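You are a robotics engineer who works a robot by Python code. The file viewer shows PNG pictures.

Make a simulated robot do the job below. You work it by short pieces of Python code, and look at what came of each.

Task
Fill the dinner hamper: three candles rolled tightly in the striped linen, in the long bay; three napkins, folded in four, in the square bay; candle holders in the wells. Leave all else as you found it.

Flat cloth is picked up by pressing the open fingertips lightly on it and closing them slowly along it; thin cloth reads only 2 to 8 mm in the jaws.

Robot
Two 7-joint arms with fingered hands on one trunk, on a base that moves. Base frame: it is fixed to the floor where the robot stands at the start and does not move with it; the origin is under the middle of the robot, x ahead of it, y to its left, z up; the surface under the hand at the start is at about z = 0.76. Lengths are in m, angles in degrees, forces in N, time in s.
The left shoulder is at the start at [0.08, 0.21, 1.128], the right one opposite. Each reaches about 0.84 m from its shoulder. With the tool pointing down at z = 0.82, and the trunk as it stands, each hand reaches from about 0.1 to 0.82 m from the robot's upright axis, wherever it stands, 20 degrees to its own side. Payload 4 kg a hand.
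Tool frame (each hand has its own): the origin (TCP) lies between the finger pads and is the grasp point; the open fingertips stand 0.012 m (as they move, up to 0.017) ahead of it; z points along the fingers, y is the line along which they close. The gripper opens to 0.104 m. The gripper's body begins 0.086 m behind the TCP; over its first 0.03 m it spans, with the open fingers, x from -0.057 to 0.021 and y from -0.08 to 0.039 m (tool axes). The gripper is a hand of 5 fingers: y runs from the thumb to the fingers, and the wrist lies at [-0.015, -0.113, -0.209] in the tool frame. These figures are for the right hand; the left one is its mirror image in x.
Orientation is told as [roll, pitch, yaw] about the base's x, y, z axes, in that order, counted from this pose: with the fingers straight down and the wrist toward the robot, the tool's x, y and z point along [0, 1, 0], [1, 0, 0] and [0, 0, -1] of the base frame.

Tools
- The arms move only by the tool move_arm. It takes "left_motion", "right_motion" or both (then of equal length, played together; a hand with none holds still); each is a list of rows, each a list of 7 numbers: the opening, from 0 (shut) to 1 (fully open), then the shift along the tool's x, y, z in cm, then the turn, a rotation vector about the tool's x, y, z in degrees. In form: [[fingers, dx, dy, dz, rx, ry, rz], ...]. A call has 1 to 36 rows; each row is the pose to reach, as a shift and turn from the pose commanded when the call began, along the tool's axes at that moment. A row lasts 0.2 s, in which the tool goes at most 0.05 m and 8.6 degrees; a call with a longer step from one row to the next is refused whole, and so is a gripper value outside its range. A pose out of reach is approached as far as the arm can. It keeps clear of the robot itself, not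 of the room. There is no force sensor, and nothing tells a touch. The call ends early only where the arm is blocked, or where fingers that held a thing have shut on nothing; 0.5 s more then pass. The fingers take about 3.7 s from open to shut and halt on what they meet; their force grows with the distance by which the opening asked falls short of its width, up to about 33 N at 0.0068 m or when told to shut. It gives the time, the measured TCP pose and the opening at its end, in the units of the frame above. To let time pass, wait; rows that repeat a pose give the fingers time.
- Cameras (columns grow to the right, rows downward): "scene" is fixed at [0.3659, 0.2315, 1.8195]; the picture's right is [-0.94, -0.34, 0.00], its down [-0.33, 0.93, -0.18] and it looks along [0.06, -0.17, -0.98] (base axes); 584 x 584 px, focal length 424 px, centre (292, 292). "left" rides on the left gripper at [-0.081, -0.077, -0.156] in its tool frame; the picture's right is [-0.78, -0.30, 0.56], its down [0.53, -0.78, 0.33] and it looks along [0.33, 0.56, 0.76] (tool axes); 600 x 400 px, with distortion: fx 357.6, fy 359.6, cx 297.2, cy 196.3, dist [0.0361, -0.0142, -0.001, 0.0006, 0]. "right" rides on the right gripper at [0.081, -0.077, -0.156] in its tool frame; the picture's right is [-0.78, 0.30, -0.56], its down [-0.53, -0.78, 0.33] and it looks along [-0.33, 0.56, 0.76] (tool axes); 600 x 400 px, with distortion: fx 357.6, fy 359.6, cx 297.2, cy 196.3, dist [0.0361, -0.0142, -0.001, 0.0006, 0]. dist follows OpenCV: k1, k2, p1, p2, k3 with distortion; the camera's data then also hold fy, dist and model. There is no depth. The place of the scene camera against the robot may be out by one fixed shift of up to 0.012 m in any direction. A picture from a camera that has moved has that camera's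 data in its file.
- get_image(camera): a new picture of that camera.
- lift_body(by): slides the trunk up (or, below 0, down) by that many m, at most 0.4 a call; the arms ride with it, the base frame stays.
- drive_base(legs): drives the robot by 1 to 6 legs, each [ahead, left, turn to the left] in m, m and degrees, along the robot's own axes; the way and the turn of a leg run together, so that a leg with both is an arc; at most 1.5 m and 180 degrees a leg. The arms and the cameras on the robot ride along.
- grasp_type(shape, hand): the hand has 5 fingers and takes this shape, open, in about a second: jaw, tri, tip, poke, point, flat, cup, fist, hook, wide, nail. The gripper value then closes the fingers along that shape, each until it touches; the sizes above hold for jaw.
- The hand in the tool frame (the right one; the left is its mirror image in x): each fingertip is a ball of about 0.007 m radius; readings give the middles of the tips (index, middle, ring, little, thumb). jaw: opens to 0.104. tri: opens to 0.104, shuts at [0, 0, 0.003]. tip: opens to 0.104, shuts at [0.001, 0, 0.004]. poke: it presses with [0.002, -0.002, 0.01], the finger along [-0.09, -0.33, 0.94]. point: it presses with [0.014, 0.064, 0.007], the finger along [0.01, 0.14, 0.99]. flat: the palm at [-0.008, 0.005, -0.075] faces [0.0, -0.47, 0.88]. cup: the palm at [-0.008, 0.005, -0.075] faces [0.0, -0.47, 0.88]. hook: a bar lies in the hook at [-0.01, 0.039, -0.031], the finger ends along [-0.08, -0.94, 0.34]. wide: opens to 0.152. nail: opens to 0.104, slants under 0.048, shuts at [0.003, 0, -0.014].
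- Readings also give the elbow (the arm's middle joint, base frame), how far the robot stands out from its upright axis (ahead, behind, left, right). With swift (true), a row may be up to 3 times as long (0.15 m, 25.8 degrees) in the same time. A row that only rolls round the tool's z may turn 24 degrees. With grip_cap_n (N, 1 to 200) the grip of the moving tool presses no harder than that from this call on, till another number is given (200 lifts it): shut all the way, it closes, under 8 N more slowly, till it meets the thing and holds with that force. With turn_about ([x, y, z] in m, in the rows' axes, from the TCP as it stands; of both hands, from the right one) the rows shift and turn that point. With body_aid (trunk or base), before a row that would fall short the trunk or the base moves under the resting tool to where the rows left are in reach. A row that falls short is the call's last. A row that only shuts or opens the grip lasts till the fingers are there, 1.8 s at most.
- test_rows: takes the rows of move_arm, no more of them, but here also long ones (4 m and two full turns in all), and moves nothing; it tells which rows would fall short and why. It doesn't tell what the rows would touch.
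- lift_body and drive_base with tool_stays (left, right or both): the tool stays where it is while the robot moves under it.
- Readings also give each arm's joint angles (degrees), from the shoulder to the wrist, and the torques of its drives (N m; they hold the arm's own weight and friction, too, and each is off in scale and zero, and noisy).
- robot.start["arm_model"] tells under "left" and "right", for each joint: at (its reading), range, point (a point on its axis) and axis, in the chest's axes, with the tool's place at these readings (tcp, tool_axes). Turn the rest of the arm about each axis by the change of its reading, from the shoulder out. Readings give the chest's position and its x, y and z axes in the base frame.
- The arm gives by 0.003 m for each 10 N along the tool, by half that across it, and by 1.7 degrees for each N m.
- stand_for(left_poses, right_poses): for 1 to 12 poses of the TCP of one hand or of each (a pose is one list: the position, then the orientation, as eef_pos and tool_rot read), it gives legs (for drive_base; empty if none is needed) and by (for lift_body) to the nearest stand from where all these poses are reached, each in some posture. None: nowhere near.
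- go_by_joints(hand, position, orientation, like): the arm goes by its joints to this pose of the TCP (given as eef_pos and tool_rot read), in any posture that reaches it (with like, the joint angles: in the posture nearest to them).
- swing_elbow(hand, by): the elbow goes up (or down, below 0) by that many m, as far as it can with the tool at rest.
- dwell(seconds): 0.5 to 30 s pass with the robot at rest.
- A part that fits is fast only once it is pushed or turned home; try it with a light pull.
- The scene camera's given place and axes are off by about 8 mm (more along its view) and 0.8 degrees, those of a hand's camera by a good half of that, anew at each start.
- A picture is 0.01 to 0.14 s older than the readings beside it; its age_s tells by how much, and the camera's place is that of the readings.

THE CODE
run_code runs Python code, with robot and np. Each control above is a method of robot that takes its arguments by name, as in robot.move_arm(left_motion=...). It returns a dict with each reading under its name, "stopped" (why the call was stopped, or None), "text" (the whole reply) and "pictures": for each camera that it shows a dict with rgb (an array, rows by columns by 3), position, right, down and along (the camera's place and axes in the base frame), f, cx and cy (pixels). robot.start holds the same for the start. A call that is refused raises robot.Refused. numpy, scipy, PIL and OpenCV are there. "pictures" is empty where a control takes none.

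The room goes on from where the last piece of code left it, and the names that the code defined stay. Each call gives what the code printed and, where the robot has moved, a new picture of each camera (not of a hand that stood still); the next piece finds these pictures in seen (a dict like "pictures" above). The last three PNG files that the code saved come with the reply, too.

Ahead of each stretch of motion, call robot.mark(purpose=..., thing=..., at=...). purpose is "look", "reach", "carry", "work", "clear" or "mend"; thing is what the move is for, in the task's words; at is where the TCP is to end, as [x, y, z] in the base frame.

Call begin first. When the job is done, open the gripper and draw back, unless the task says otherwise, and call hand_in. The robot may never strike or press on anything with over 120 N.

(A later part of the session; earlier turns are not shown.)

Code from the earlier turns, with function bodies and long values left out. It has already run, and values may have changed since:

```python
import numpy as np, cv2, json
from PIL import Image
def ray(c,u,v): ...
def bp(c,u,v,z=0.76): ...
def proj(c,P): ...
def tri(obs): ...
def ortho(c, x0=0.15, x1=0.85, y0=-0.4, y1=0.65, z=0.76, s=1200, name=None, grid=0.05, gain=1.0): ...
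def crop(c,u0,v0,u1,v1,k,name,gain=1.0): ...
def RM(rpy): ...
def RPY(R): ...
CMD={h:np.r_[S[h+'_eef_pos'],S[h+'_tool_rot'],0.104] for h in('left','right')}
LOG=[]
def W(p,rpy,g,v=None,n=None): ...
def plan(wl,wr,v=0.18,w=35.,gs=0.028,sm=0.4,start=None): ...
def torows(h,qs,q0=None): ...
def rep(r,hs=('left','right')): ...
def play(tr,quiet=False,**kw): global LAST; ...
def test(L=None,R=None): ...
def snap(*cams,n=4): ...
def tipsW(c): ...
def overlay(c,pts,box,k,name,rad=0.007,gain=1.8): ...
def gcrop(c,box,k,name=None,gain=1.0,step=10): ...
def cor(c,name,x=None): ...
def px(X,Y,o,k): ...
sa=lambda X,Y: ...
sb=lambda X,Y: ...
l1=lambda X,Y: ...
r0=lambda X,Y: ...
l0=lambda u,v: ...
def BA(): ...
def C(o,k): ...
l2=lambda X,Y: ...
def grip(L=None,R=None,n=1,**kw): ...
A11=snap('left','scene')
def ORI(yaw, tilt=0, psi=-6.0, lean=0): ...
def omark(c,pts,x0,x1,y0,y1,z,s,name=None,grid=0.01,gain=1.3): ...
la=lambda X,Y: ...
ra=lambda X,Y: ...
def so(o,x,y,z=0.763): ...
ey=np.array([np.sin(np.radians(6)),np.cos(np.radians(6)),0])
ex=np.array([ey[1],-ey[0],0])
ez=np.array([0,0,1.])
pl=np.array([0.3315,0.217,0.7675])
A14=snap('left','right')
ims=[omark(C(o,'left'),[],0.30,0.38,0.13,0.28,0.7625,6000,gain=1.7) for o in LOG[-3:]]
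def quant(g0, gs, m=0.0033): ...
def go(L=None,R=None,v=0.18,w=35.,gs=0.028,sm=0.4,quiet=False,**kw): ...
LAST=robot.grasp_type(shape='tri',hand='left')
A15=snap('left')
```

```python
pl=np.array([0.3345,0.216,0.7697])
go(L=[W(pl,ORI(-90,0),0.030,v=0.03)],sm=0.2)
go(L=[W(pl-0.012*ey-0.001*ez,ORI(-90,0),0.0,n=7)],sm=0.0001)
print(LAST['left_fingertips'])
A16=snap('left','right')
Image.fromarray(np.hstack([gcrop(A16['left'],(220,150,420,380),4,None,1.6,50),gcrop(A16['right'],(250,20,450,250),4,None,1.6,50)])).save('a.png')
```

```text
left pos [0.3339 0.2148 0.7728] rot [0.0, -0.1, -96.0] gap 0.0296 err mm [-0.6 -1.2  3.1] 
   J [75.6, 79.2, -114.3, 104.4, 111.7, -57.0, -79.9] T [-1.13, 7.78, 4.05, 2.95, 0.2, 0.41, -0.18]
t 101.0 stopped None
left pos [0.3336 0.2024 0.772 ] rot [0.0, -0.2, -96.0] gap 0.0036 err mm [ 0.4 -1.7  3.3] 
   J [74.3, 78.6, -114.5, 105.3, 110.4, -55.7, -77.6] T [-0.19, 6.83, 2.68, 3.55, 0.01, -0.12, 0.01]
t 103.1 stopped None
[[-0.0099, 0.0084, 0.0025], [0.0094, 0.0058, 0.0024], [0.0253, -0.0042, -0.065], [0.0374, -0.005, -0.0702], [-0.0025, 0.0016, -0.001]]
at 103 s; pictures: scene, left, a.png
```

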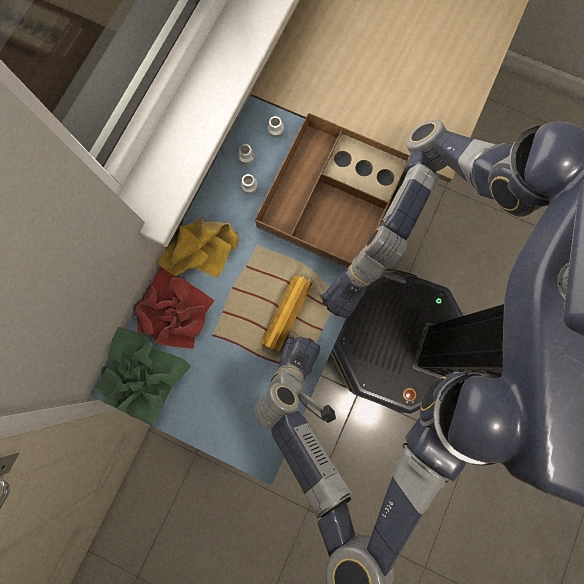

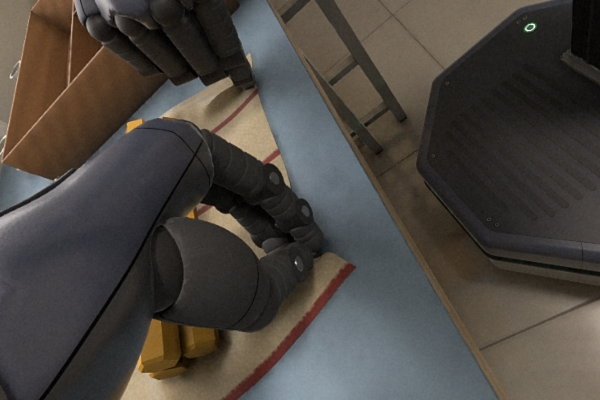

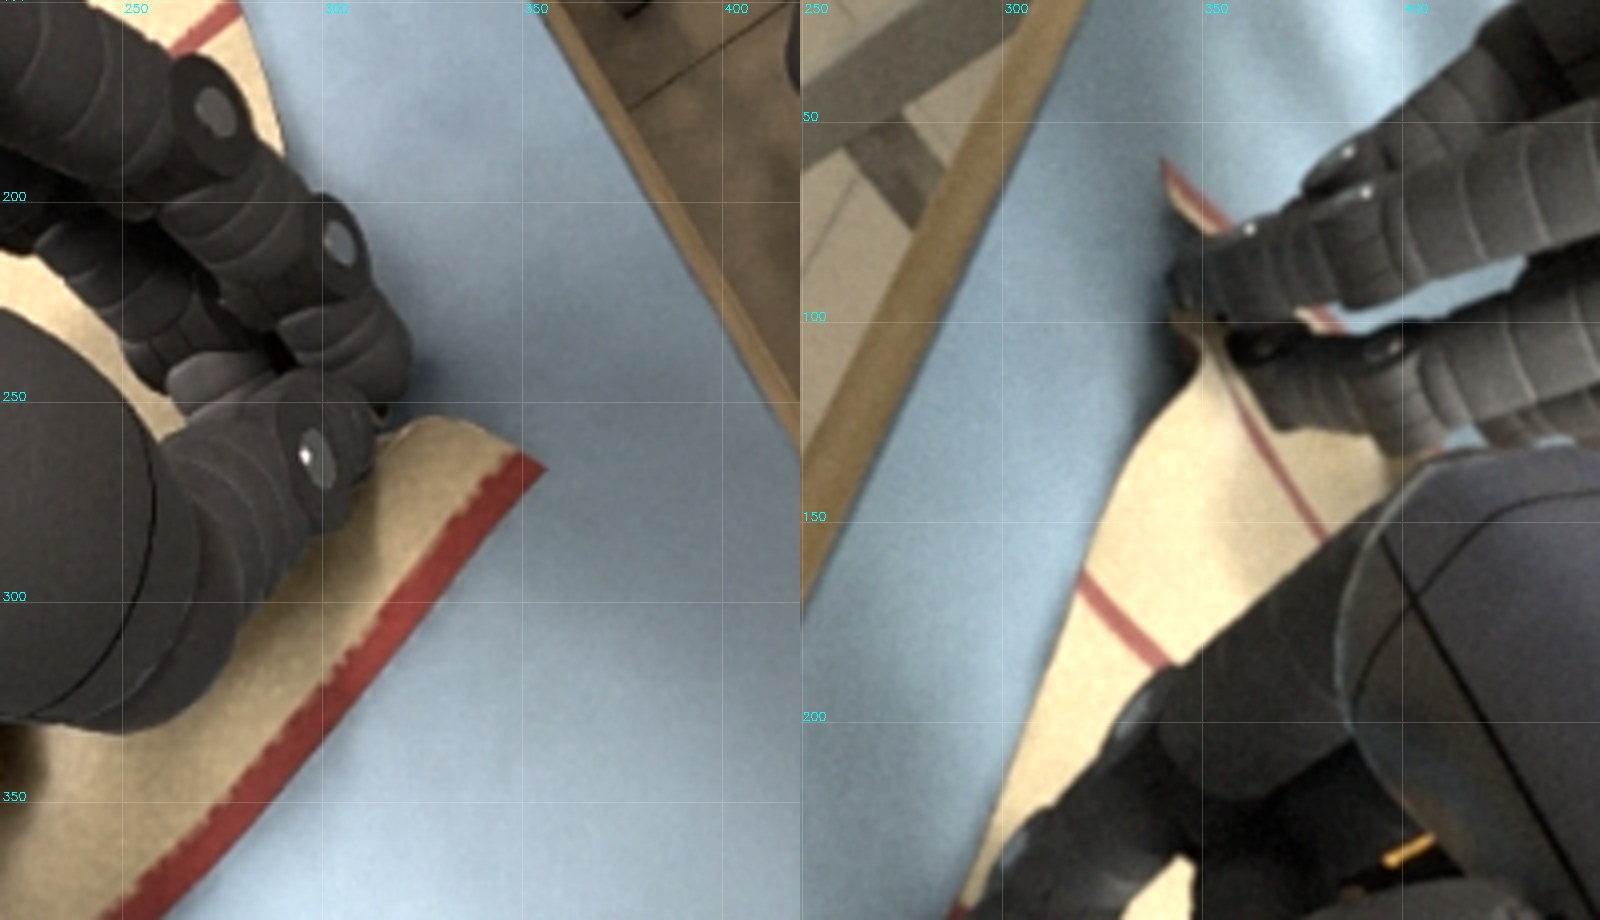

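```python
PC=np.array([0.4137,0.115,0.7625])
def T(u,s,z): return PC+u*ex+s*ey+z*ez
sl=(CMD['left'][:3]-PC)@ey;sr=(CMD['right'][:3]-PC)@ey;print(sl,sr,(CMD['left'][:3]-PC)@ex,(CMD['right'][:3]-PC)@ex)
Lw=[W(T(u,sl,z),ORI(-90,t),0) for u,z,t in((-0.085,0.018,0),(-0.075,0.036,8),(-0.052,0.058,20),(-0.025,0.067,32),(0.002,0.061,42))]
Rw=[W(T(u,sr,z),ORI(90,t),0) for u,z,t in((-0.092,0.019,-12),(-0.081,0.039,0),(-0.055,0.063,15),(-0.025,0.072,30),(0.007,0.065,42))]
test(Lw+[W(T(0.012,sl,0.05),ORI(-90,50),0)],Rw+[W(T(0.02,sr,0.04),ORI(90,50),0)])
```

```text
0.08016805714139745 -0.0753655233525789 -0.08932350890320023 -0.0945859679303965
every row is in reach
left fingertips at the last pose, as now bent (base frame): [[0.423, 0.186, 0.82], [0.437, 0.187, 0.806], [0.499, 0.19, 0.836], [0.511, 0.19, 0.83], [0.433, 0.192, 0.816]]
right fingertips at the last pose, as now bent (base frame): [[0.423, 0.042, 0.803], [0.475, 0.03, 0.835], [0.49, 0.026, 0.826], [0.501, 0.023, 0.82], [0.425, 0.032, 0.801]]
at 103 s; pictures: scene
```

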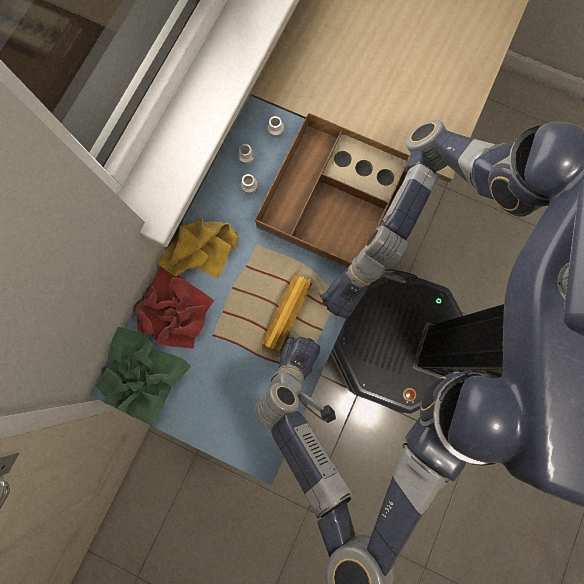

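```python
robot.mark(purpose='work',thing='striped linen',at=list(T(0.012,sl,0.05)))
go(Lw,Rw,v=0.06,w=25)
def show2(o,name='a.png',gain=1.6):
    Image.fromarray(np.hstack([gcrop(o['left'],(100,0,500,400),2,None,gain,500),gcrop(o['right'],(100,0,500,400),2,None,gain,500)])).save(name)
A17=snap('left','right','scene');show2(A17)
gcrop(A17['scene'],(200,230,360,400),6,'b.png',1.3,500);
```

```text
STOPPED time_s: 104.9
left_eef_pos: [0.3548, 0.2013, 0.806]
left_tool_rot: [-12.0, -0.1, -96.1]
left_finger_gap: 0.0
left_shape: tri
left_fingertips: [[-0.0092, 0.0, -0.0005], [0.0112, -0.0048, -0.0026], [0.0246, -0.0026, -0.0666], [0.0368, -0.0042, -0.0714], [0.0002, 0.0141, -0.0059]]
left_joint angles: [63.7, 82.7, -108.3, 95.4, 121.4, -68.4, -72.0]
left_joint torques: [0.37, 7.9, 5.03, 3.31, 0.82, -0.01, -0.14]
left_elbow: [0.195, 0.486, 1.095]
right_eef_pos: [0.3339, 0.0468, 0.8099]
right_tool_rot: [5.0, 0.0, 84.0]
right_finger_gap: 0.0034
right_shape: tip
right_fingertips: [[0.0025, 0.0036, 0.0014], [-0.0082, -0.0019, -0.0586], [-0.0248, -0.004, -0.0657], [-0.0367, -0.0042, -0.0704], [-0.0019, -0.0062, 0.0016]]
right_joint angles: [31.0, 49.0, -84.9, 107.0, 64.7, -70.0, -14.2]
right_joint torques: [-0.81, 6.42, 4.35, 3.47, 0.15, 0.57, -0.01]
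right_elbow: [0.263, -0.343, 0.929]
left joints allow a turn about the tool's z of: [130.0, -50.0]
right joints allow a turn about the tool's z of: [90.0, -170.0]
trunk travel left (down, up): [-0.502, 0.338]
robot x, y, heading: [0.0015, 0.0015, -0.1]
stands out: [0.48, 0.27, 0.55, 0.41]
chest position: [0.0035, 0.0006, 1.1273]
chest axes: [[1.0, 0.0, -0.0032], [0.0, 1.0, -0.0005], [0.0032, 0.0005, 1.0]]
stopped in row 6 (left hand): the held thing left the tool; the commanded pose is now the measured one
left pos [0.3548 0.2013 0.806 ] rot [-12.0, -0.1, -96.1] gap 0.0 err mm [-69.3   6.8 -17.5] 
   J [63.7, 82.7, -108.3, 95.4, 121.4, -68.4, -72.0] T [0.37, 7.9, 5.03, 3.31, 0.82, -0.01, -0.14]
right pos [0.3339 0.0468 0.8099] rot [5.0, 0.0, 84.0] gap 0.0034 err mm [-78.9   7.5 -17.6] 
   J [31.0, 49.0, -84.9, 107.0, 64.7, -70.0, -14.2] T [-0.81, 6.42, 4.35, 3.47, 0.15, 0.57, -0.01]
t 104.9 stopped stopped in row 6 (left hand): the held thing left the tool; the commanded pose is now the measured one
at 105 s; pictures: scene, right, left, a.png, b.png
```

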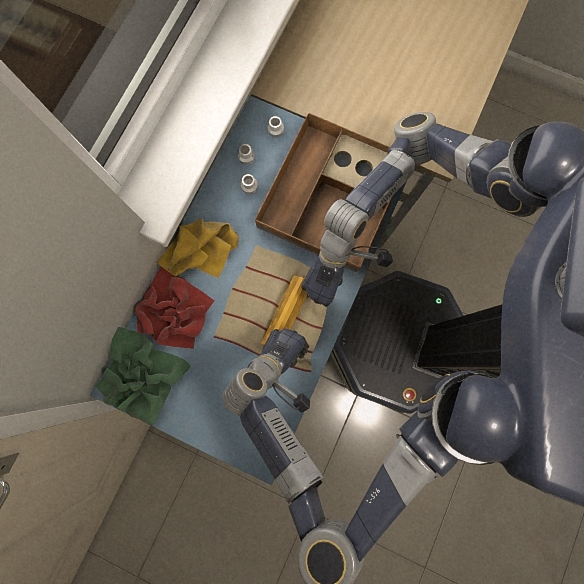

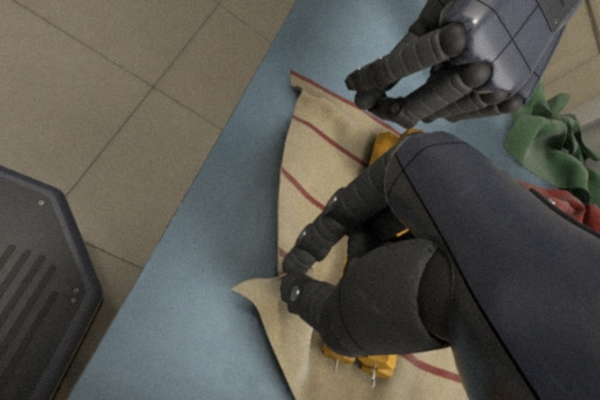

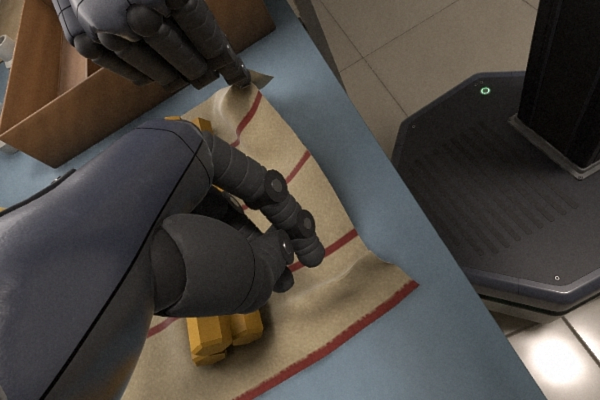

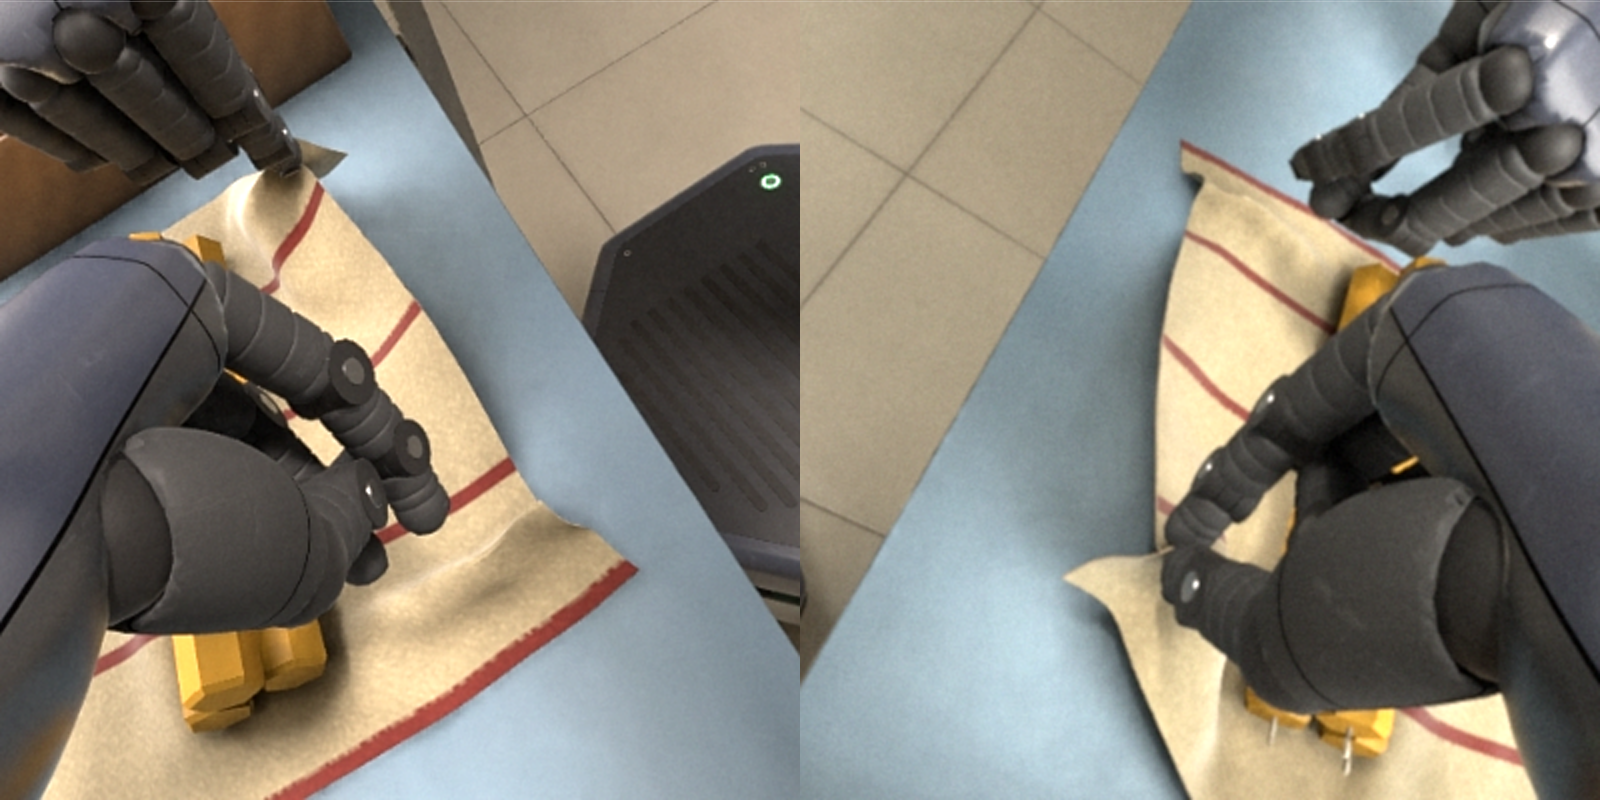

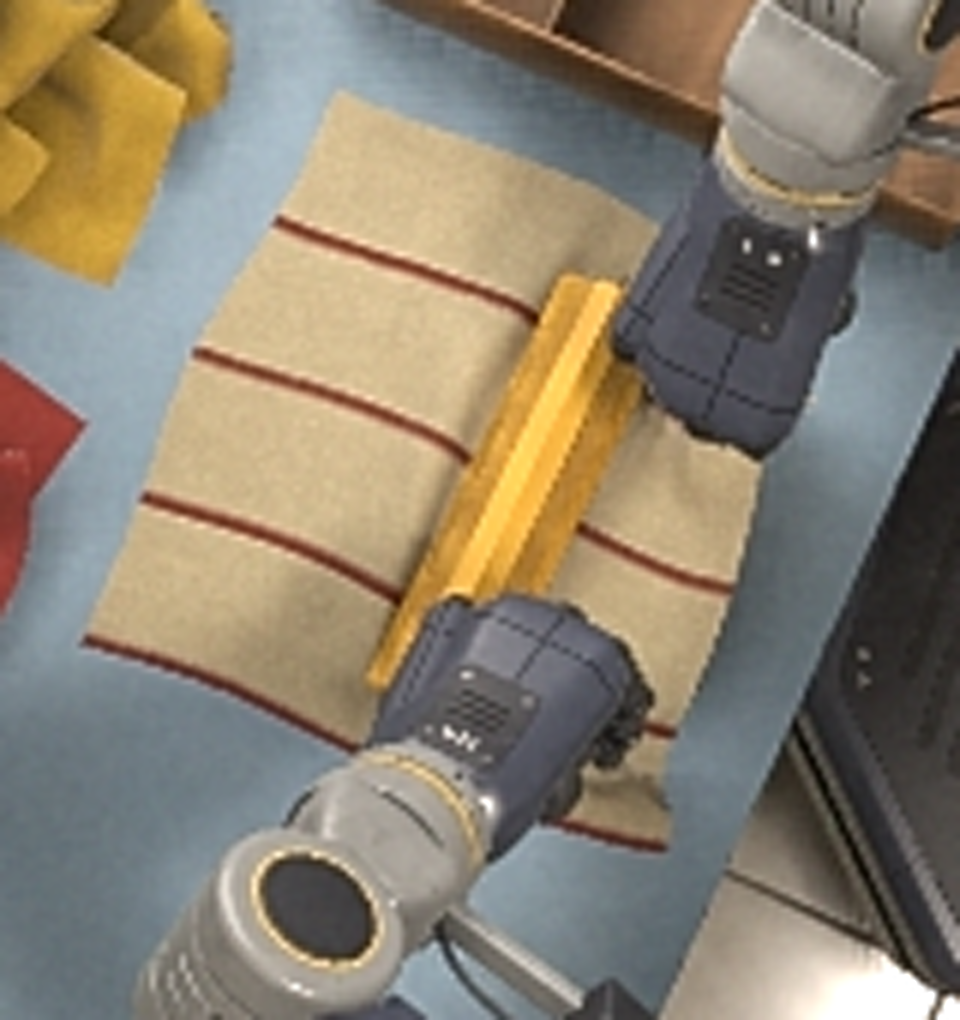

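```python
def sync(hs=('left','right')):
    for h in hs: CMD[h][:6]=np.r_[LAST[h+'_eef_pos'],LAST[h+'_tool_rot']]
sync()
_play=play
def play(tr,quiet=False,**kw):
    r=_play(tr,quiet,**kw)
    if r['stopped'] and 'now the measured' in r['text']: sync()
    return r
cl,cr,cs=C(A17,'left'),C(A17,'right'),C(A17,'scene')
print(tri([(cl,370,250),(cr,301.5,90)]),tri([(cl,418.5,284.5),(cr,290.5,70)]),tri([(cl,357,232),(cr,293,117)]),tri([(cl,309,151),(cr,282,168)]))
omark(cl,[],0.29,0.42,0.10,0.28,0.765,5000,'a.png',gain=1.7);
```

```text
(array([0.3194, 0.2058, 0.7743]), [0.000746784865282886, 0.0007467848652828082]) (array([0.3076, 0.2328, 0.7631]), [0.00021982606215237993, 0.00021982606215245807]) (array([0.3215, 0.1865, 0.7629]), [0.0003636042327911151, 0.00036360423279099775]) (array([0.3194, 0.1234, 0.7796]), [0.00020943827719768646, 0.0002094382771977133])
at 105 s; pictures: a.png
```

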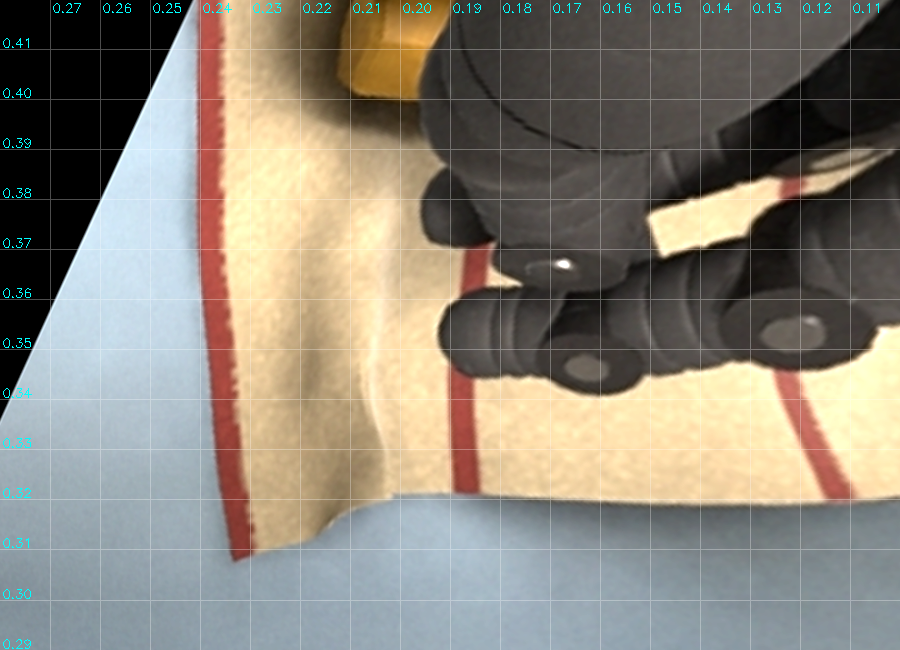

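```python
robot.mark(purpose='mend',thing='striped linen',at=[0.329,0.207,0.770])
go(L=[W([0.340,0.206,0.798],ORI(-90,3),0.024,n=5),W([0.329,0.209,0.785],ORI(-90,0),0.024,v=0.06),W([0.329,0.209,0.7705],ORI(-90,0),0.024,v=0.04)],sm=0.2)
print(LAST['left_fingertips'])
go(L=[W([0.3287,0.206,0.7697],ORI(-90,0),0.001,n=5)],sm=0.0001,grip_cap_n=9)
print(LAST['left_fingertips'])
A18=snap('left','right')
Image.fromarray(np.hstack([gcrop(A18['left'],(220,150,420,380),4,None,1.6,50),gcrop(A18['right'],(220,20,420,250),4,None,1.6,50)])).save('a.png')
```

```text
left pos [0.328  0.2089 0.7724] rot [0.0, -0.2, -96.0] gap 0.0252 err mm [-1.  -0.1  1.9] 
   J [76.1, 78.8, -114.8, 106.0, 110.4, -56.4, -78.6] T [-0.34, 7.28, 4.06, 3.64, 0.37, 0.1, -0.09]
t 107.4 stopped None
[[-0.0093, 0.0187, 0.004], [0.0083, 0.0195, 0.0024], [0.0246, -0.0068, -0.0554], [0.0377, -0.0075, -0.0621], [0.0011, -0.0195, 0.0033]]
left pos [0.3279 0.2062 0.7712] rot [0.0, -0.2, -96.0] gap 0.0083 err mm [-0.8  0.2  1.5] 
   J [75.8, 78.6, -114.9, 106.1, 110.0, -56.0, -78.1] T [-0.51, 7.26, 4.14, 3.75, 0.36, 0.07, -0.09]
t 109.5 stopped None
[[-0.0081, 0.0067, 0.0023], [0.0093, 0.0073, 0.0021], [0.0249, -0.0044, -0.0668], [0.037, -0.0061, -0.0715], [-0.0013, -0.0049, 0.0002]]
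at 110 s; pictures: scene, left, a.png
```

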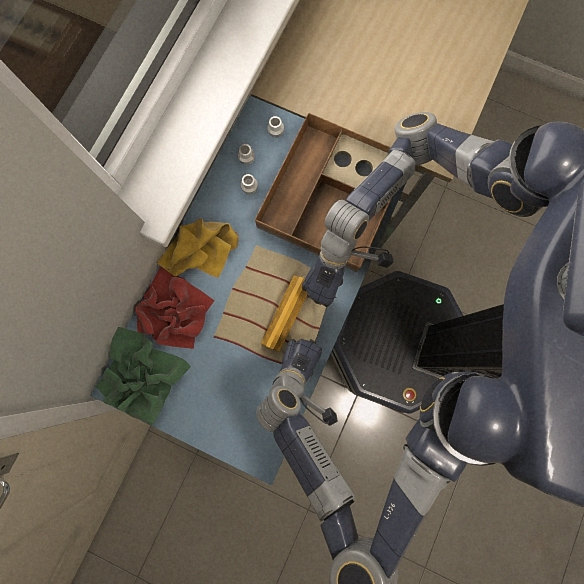

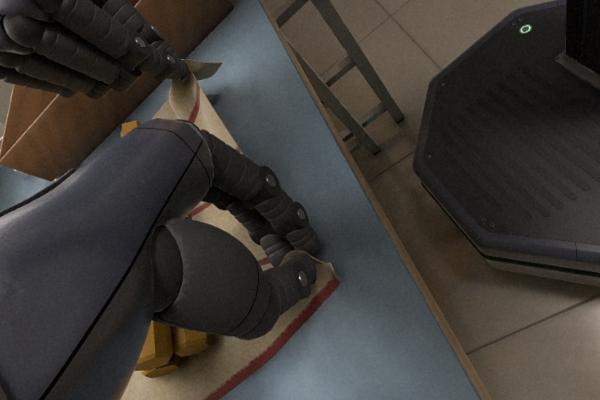

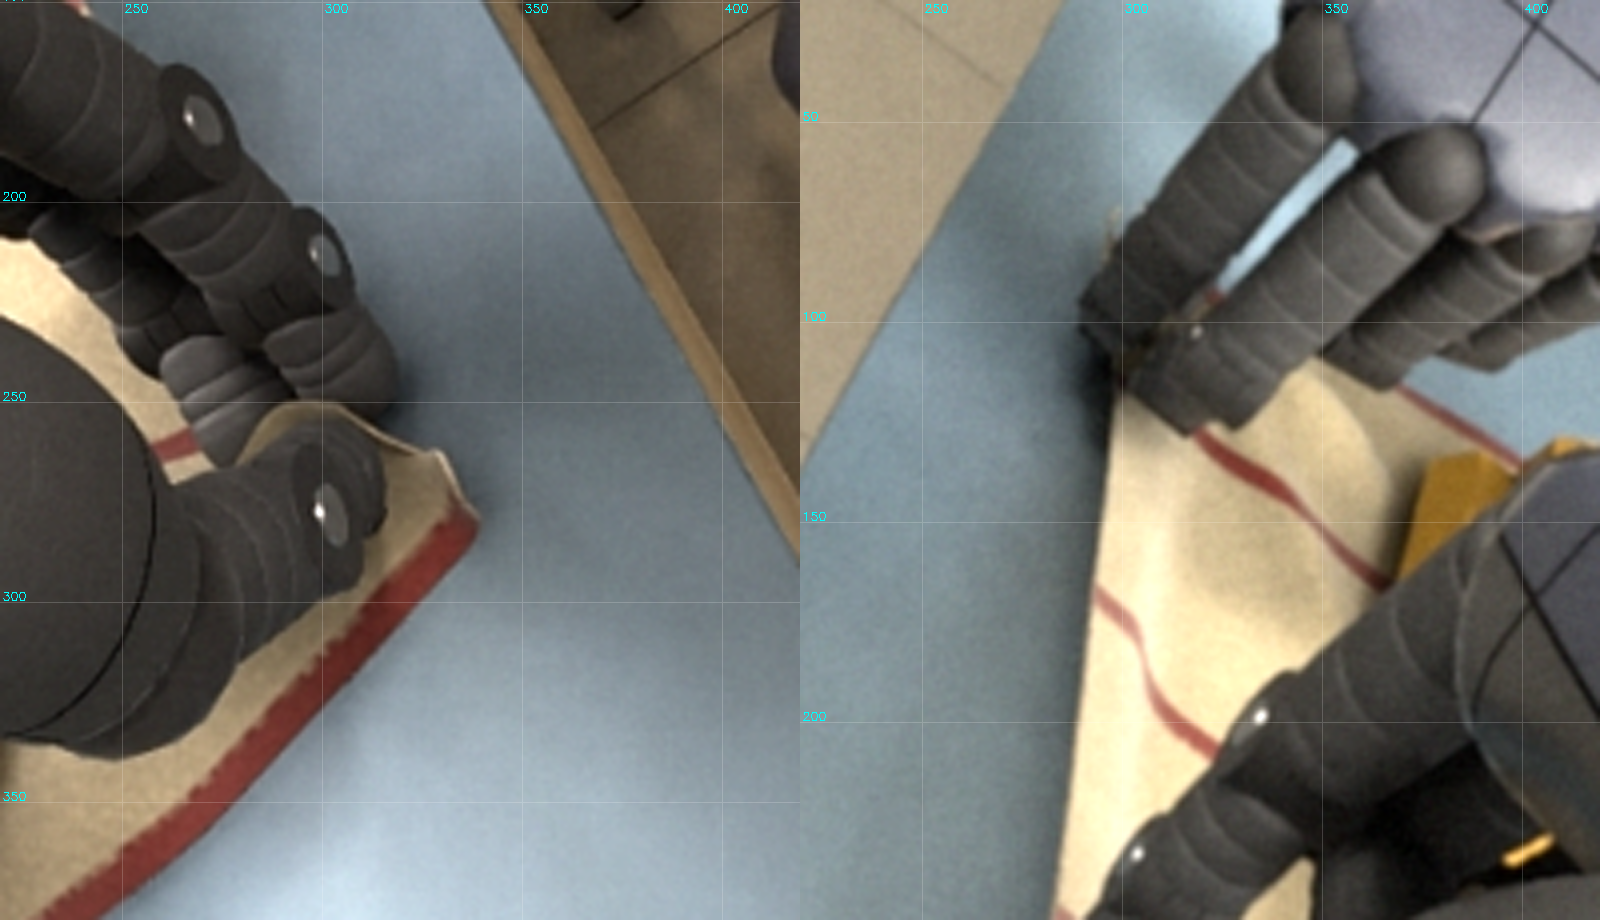

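```python
sl=0.079
print([(CMD[h][:3]-PC)@np.array([ex,ey,ez]).T for h in('left','right')])
Lw=[W(T(u,sl,z),ORI(-90,t),0.001) for u,z,t in((-0.089,0.02,0),(-0.077,0.04,8),(-0.054,0.061,20),(-0.025,0.069,32),(0.004,0.063,42))]
Rw=[W(T(u,sr,z),ORI(90,t),0) for u,z,t in((-0.072,0.048,6),(-0.069,0.051,10),(-0.053,0.063,19),(-0.025,0.072,31),(0.007,0.065,42))]
robot.mark(purpose='work',thing='striped linen',at=list(T(0.012,sl,0.05)))
go(Lw,Rw,v=0.06,w=25)
A19=snap('left','right','scene');show2(A19)
gcrop(A19['scene'],(200,230,360,400),6,'b.png',1.3,500);
```

```text
[array([-0.094 ,  0.0816,  0.0072]), array([-0.0722, -0.0762,  0.0474])]
left pos [0.425  0.1931 0.8258] rot [-42.0, 0.1, -95.9] gap 0.0075 err mm [-0.9 -0.   0.3] 
   J [32.9, 78.6, -106.0, 47.5, 136.5, -101.4, -68.8] T [-0.15, 12.63, 4.64, 2.26, 0.88, -0.45, -0.07]
right pos [0.4126 0.0395 0.8281] rot [41.7, 0.0, 84.2] gap 0.0031 err mm [-0.2  0.2  0.6] 
   J [12.9, 57.5, -65.2, 57.7, 103.2, -89.0, -32.7] T [-1.06, 10.28, 4.83, 2.79, 0.87, -0.08, -0.03]
t 112.7 stopped None
at 113 s; pictures: scene, right, left, a.png, b.png
```

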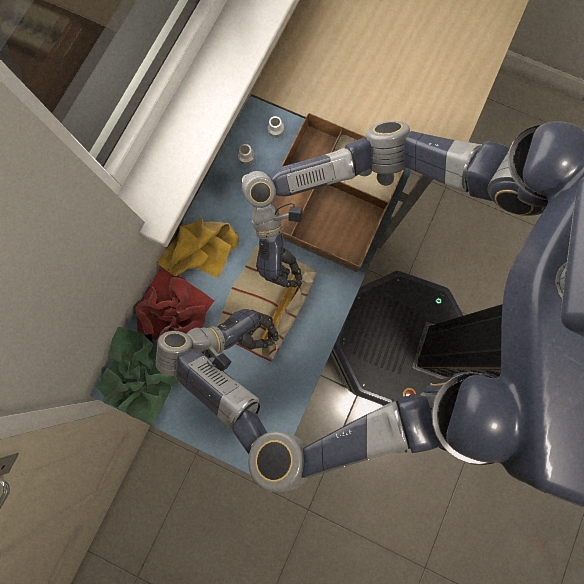

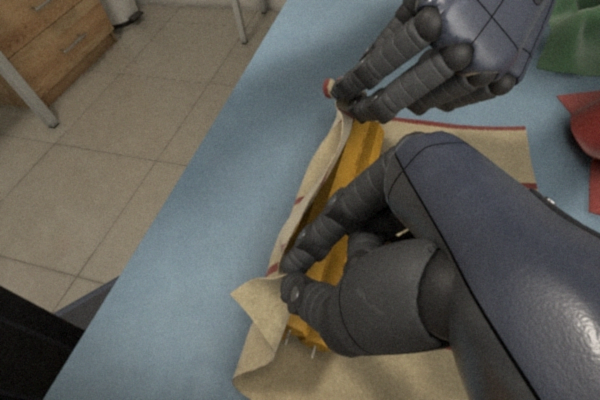

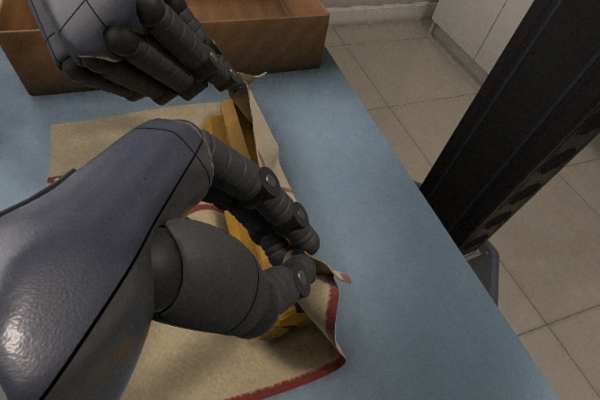

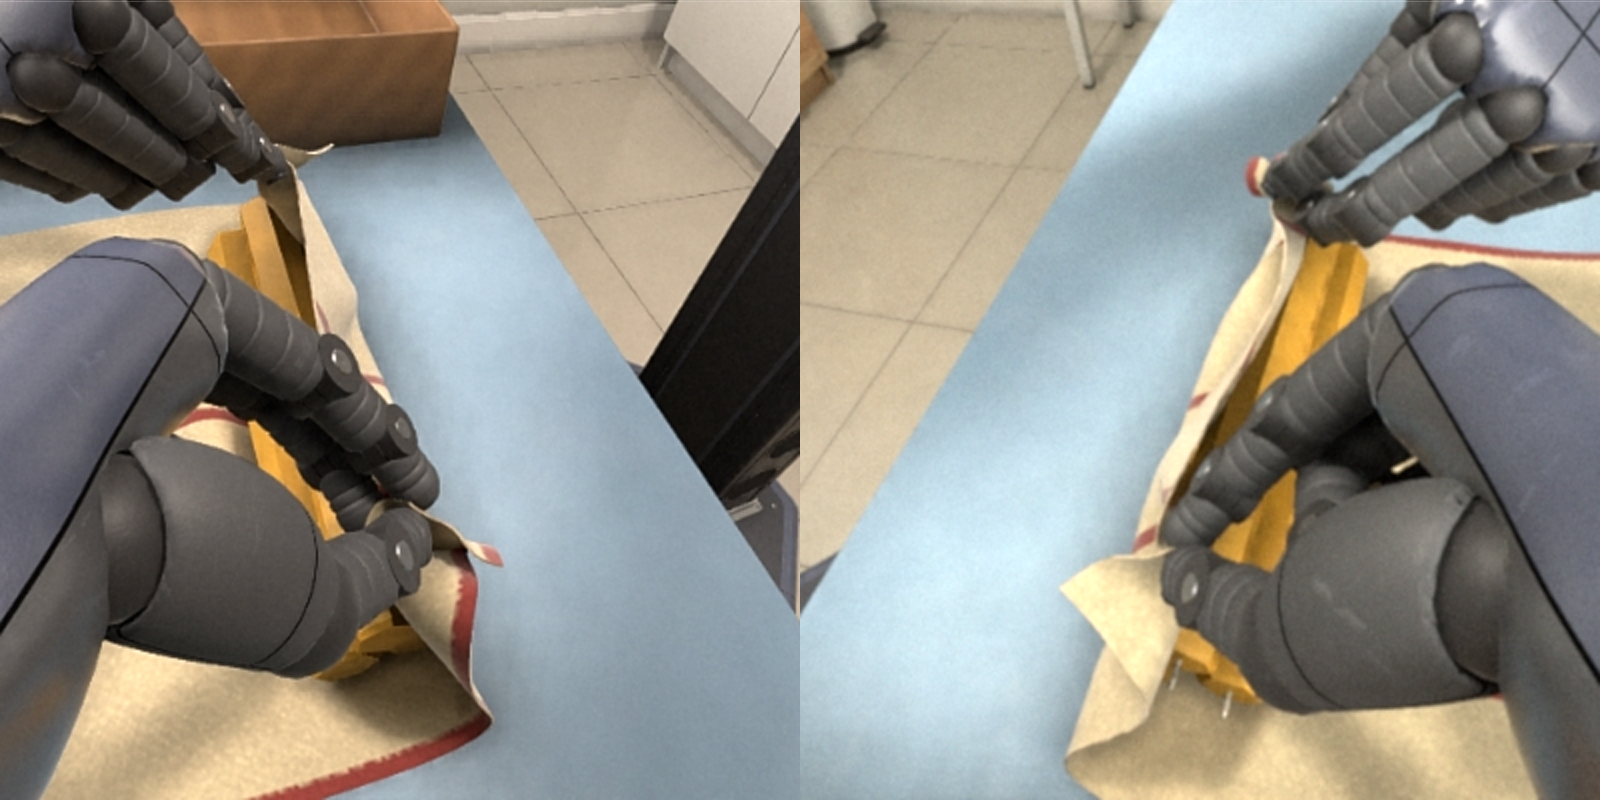

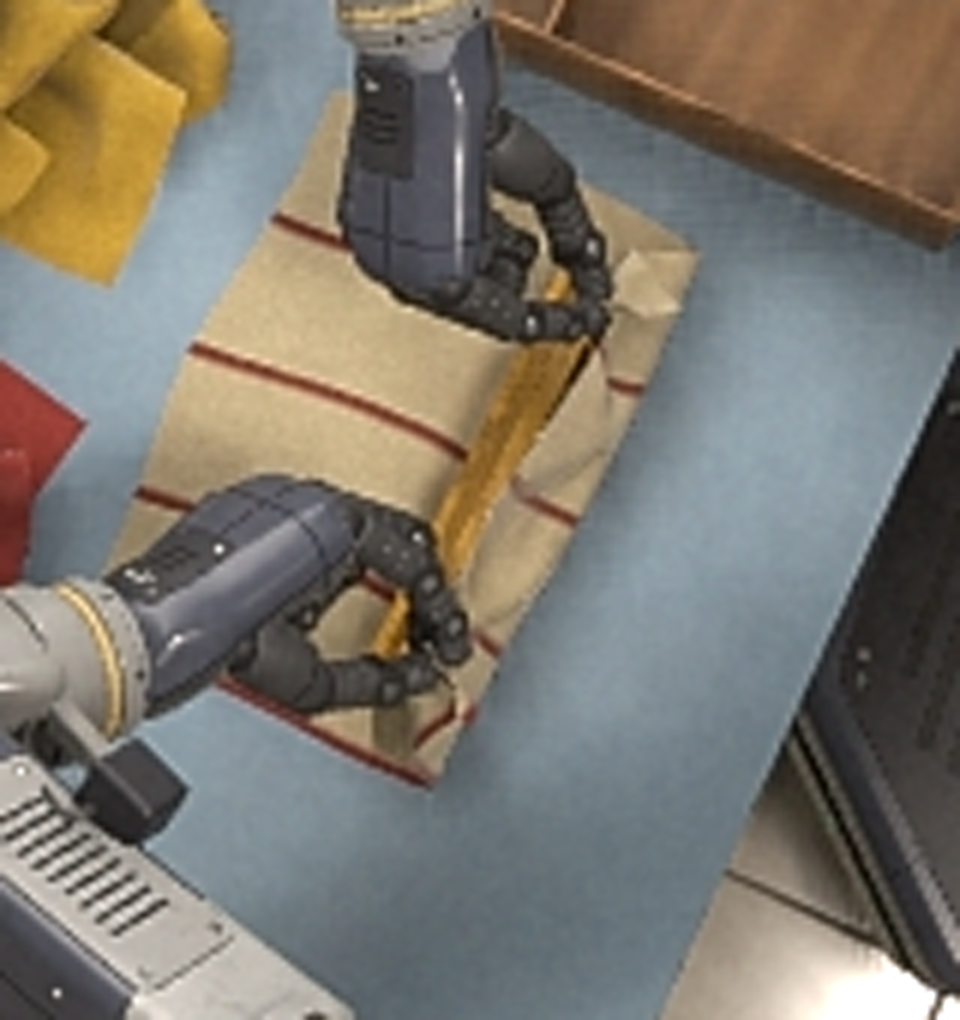

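```python
print('wicks',tri([(C(A19,'right'),289,342),(C(A11,'left'),491,131)]))
Lw=[W(T(u,sl,z),ORI(-90,t),0.001) for u,z,t in((0.016,0.055,47),(0.023,0.045,51),(0.025,0.039,53))]
Rw=[W(T(u,sr,z),ORI(90,t),0) for u,z,t in((0.018,0.056,47),(0.025,0.045,52),(0.027,0.038,55))]
go(Lw,Rw,v=0.04,w=20)
A20=snap('left','right','scene');show2(A20)
gcrop(A20['scene'],(200,230,360,400),6,'b.png',1.3,500);
```

```text
wicks (array([0.3984, 0.0166, 0.7629]), [0.007312197957044105, 0.007312197957044198])
left pos [0.4457 0.1899 0.8058] rot [-52.1, -0.1, -96.2] gap 0.0068 err mm [-1.1 -1.1  4.3] 
   J [13.7, 75.2, -132.9, 15.6, 163.5, -115.2, -78.8] T [-0.69, 11.55, 1.15, -0.56, 0.11, -0.12, -0.31]
right pos [0.4326 0.0373 0.8011] rot [54.9, 0.0, 83.9] gap 0.0031 err mm [-0.1  0.1  0.6] 
   J [1.0, 60.2, -61.0, 28.8, 110.5, -97.9, -42.9] T [-0.56, 10.89, 2.65, 2.99, 0.75, -0.34, -0.12]
t 114.5 stopped None
at 115 s; pictures: scene, right, left, a.png, b.png
```

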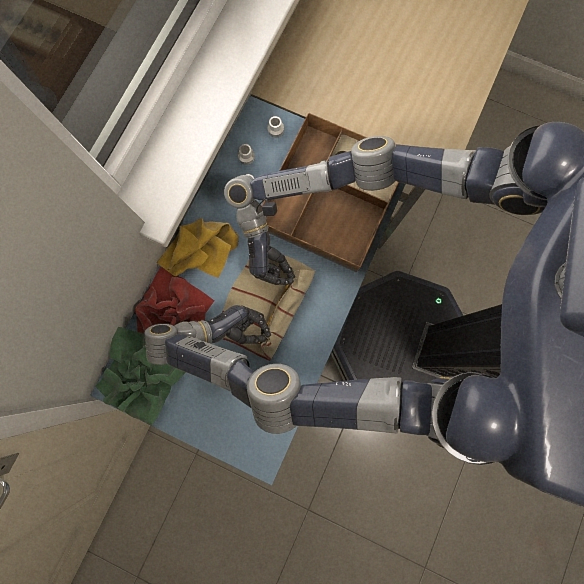

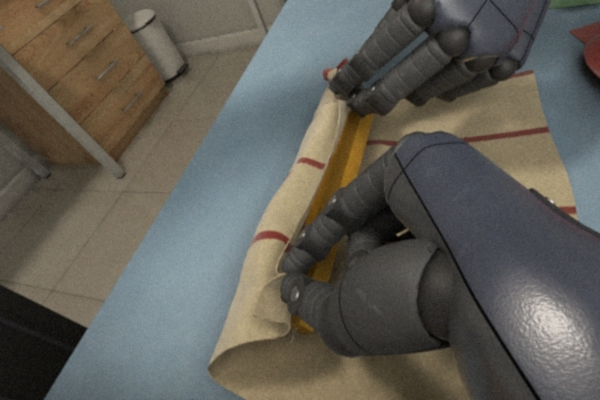

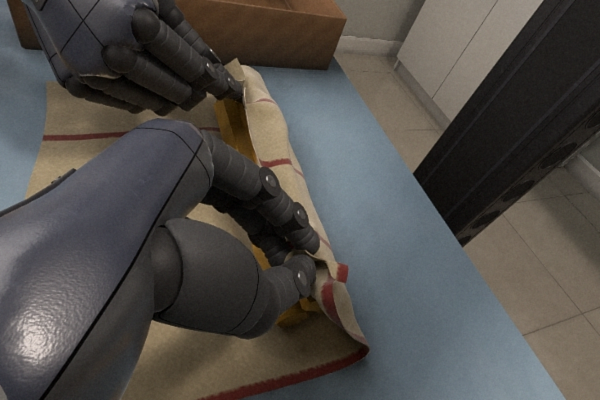

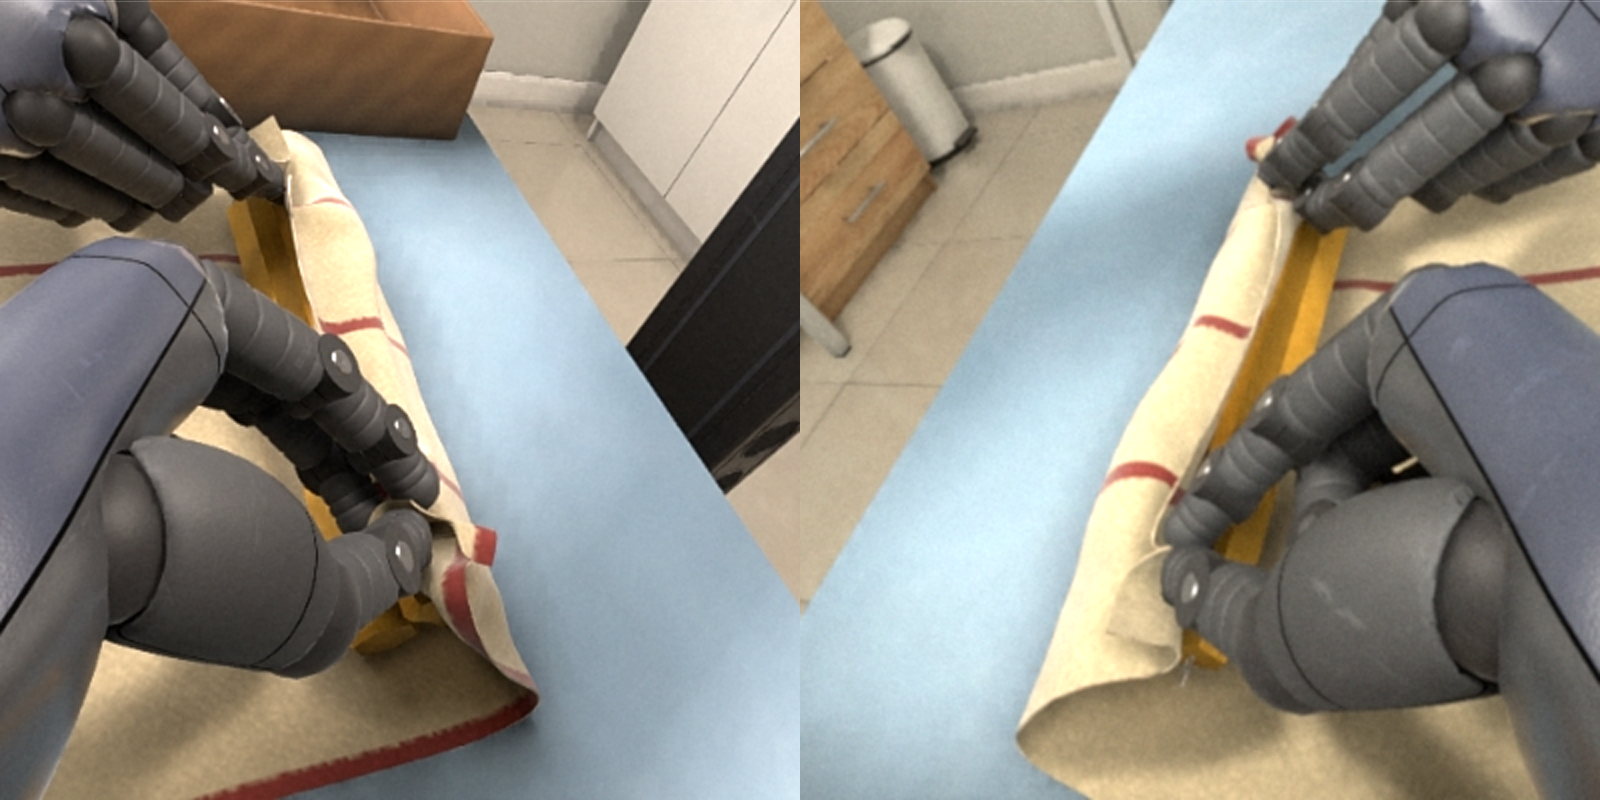

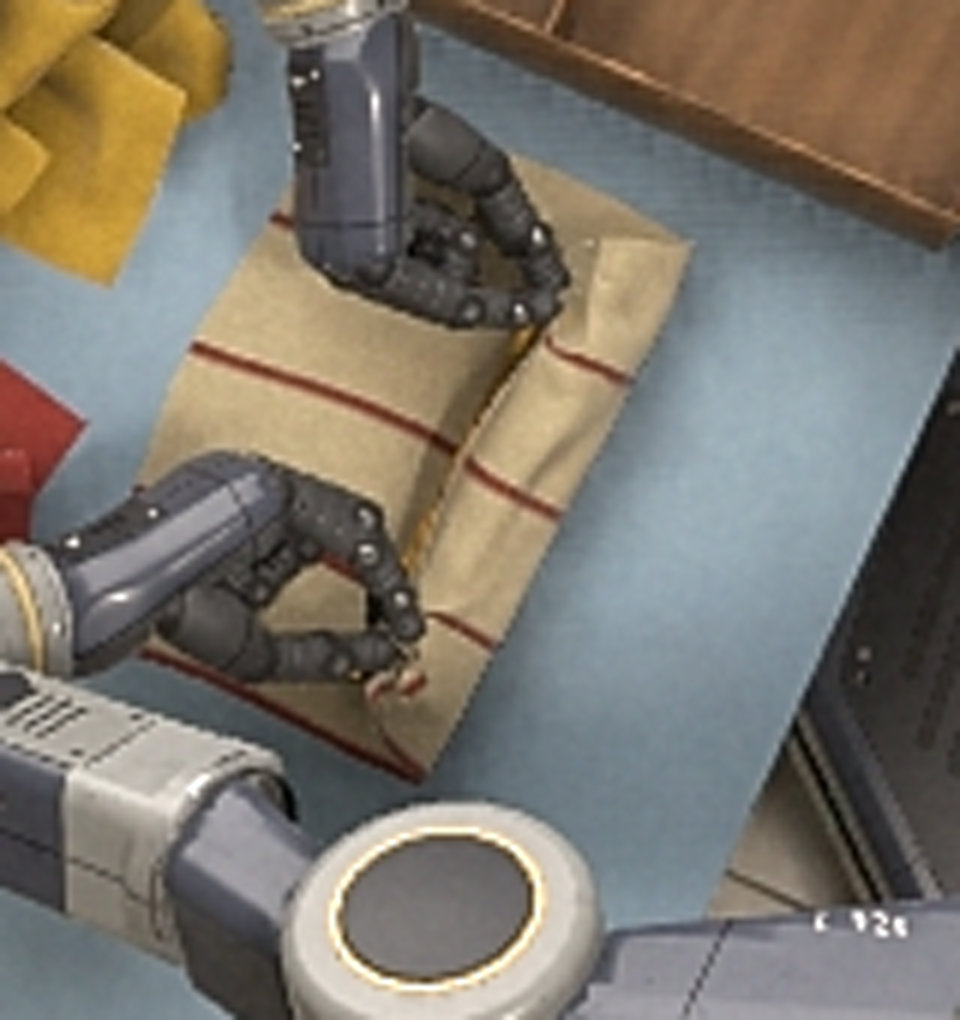

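```python
cl,cr,cs=C(A20,'left'),C(A20,'right'),C(A20,'scene')
def U(p): return np.round((np.array(p)-PC)@np.array([ex,ey,ez]).T,4)
sp=lambda X,Y:px(X,Y,(200,230),6)
for n,ob in dict(edge3=[(cl,261,164),(cr,323.5,166.5),(cs,)+sp(466,462)],foldL=[(cl,368,349),(cs,)+sp(421,778)],foldR=[(cr,209,368),(cs,)+sp(692,243)]).items():
    p,e=tri(ob);print(n,U(p),np.round(e,4))
Image.fromarray(np.hstack([gcrop(cl,(240,230,390,380),5,None,2.2,50),gcrop(cr,(195,250,345,400),5,None,2.2,50)])).save('a.png')
ortho(cs,0.32,0.60,-0.06,0.28,z=0.775,s=3500,name='b.png',grid=0.02,gain=1.3);
```

```text
edge3 [0.0223 0.0008 0.0363] [0.0018 0.0023 0.0032]
foldL [-0.0139  0.1222  0.012 ] [0.0007 0.0007]
foldR [-0.0166 -0.1262  0.016 ] [0.0008 0.0008]
at 115 s; pictures: a.png, b.png
```

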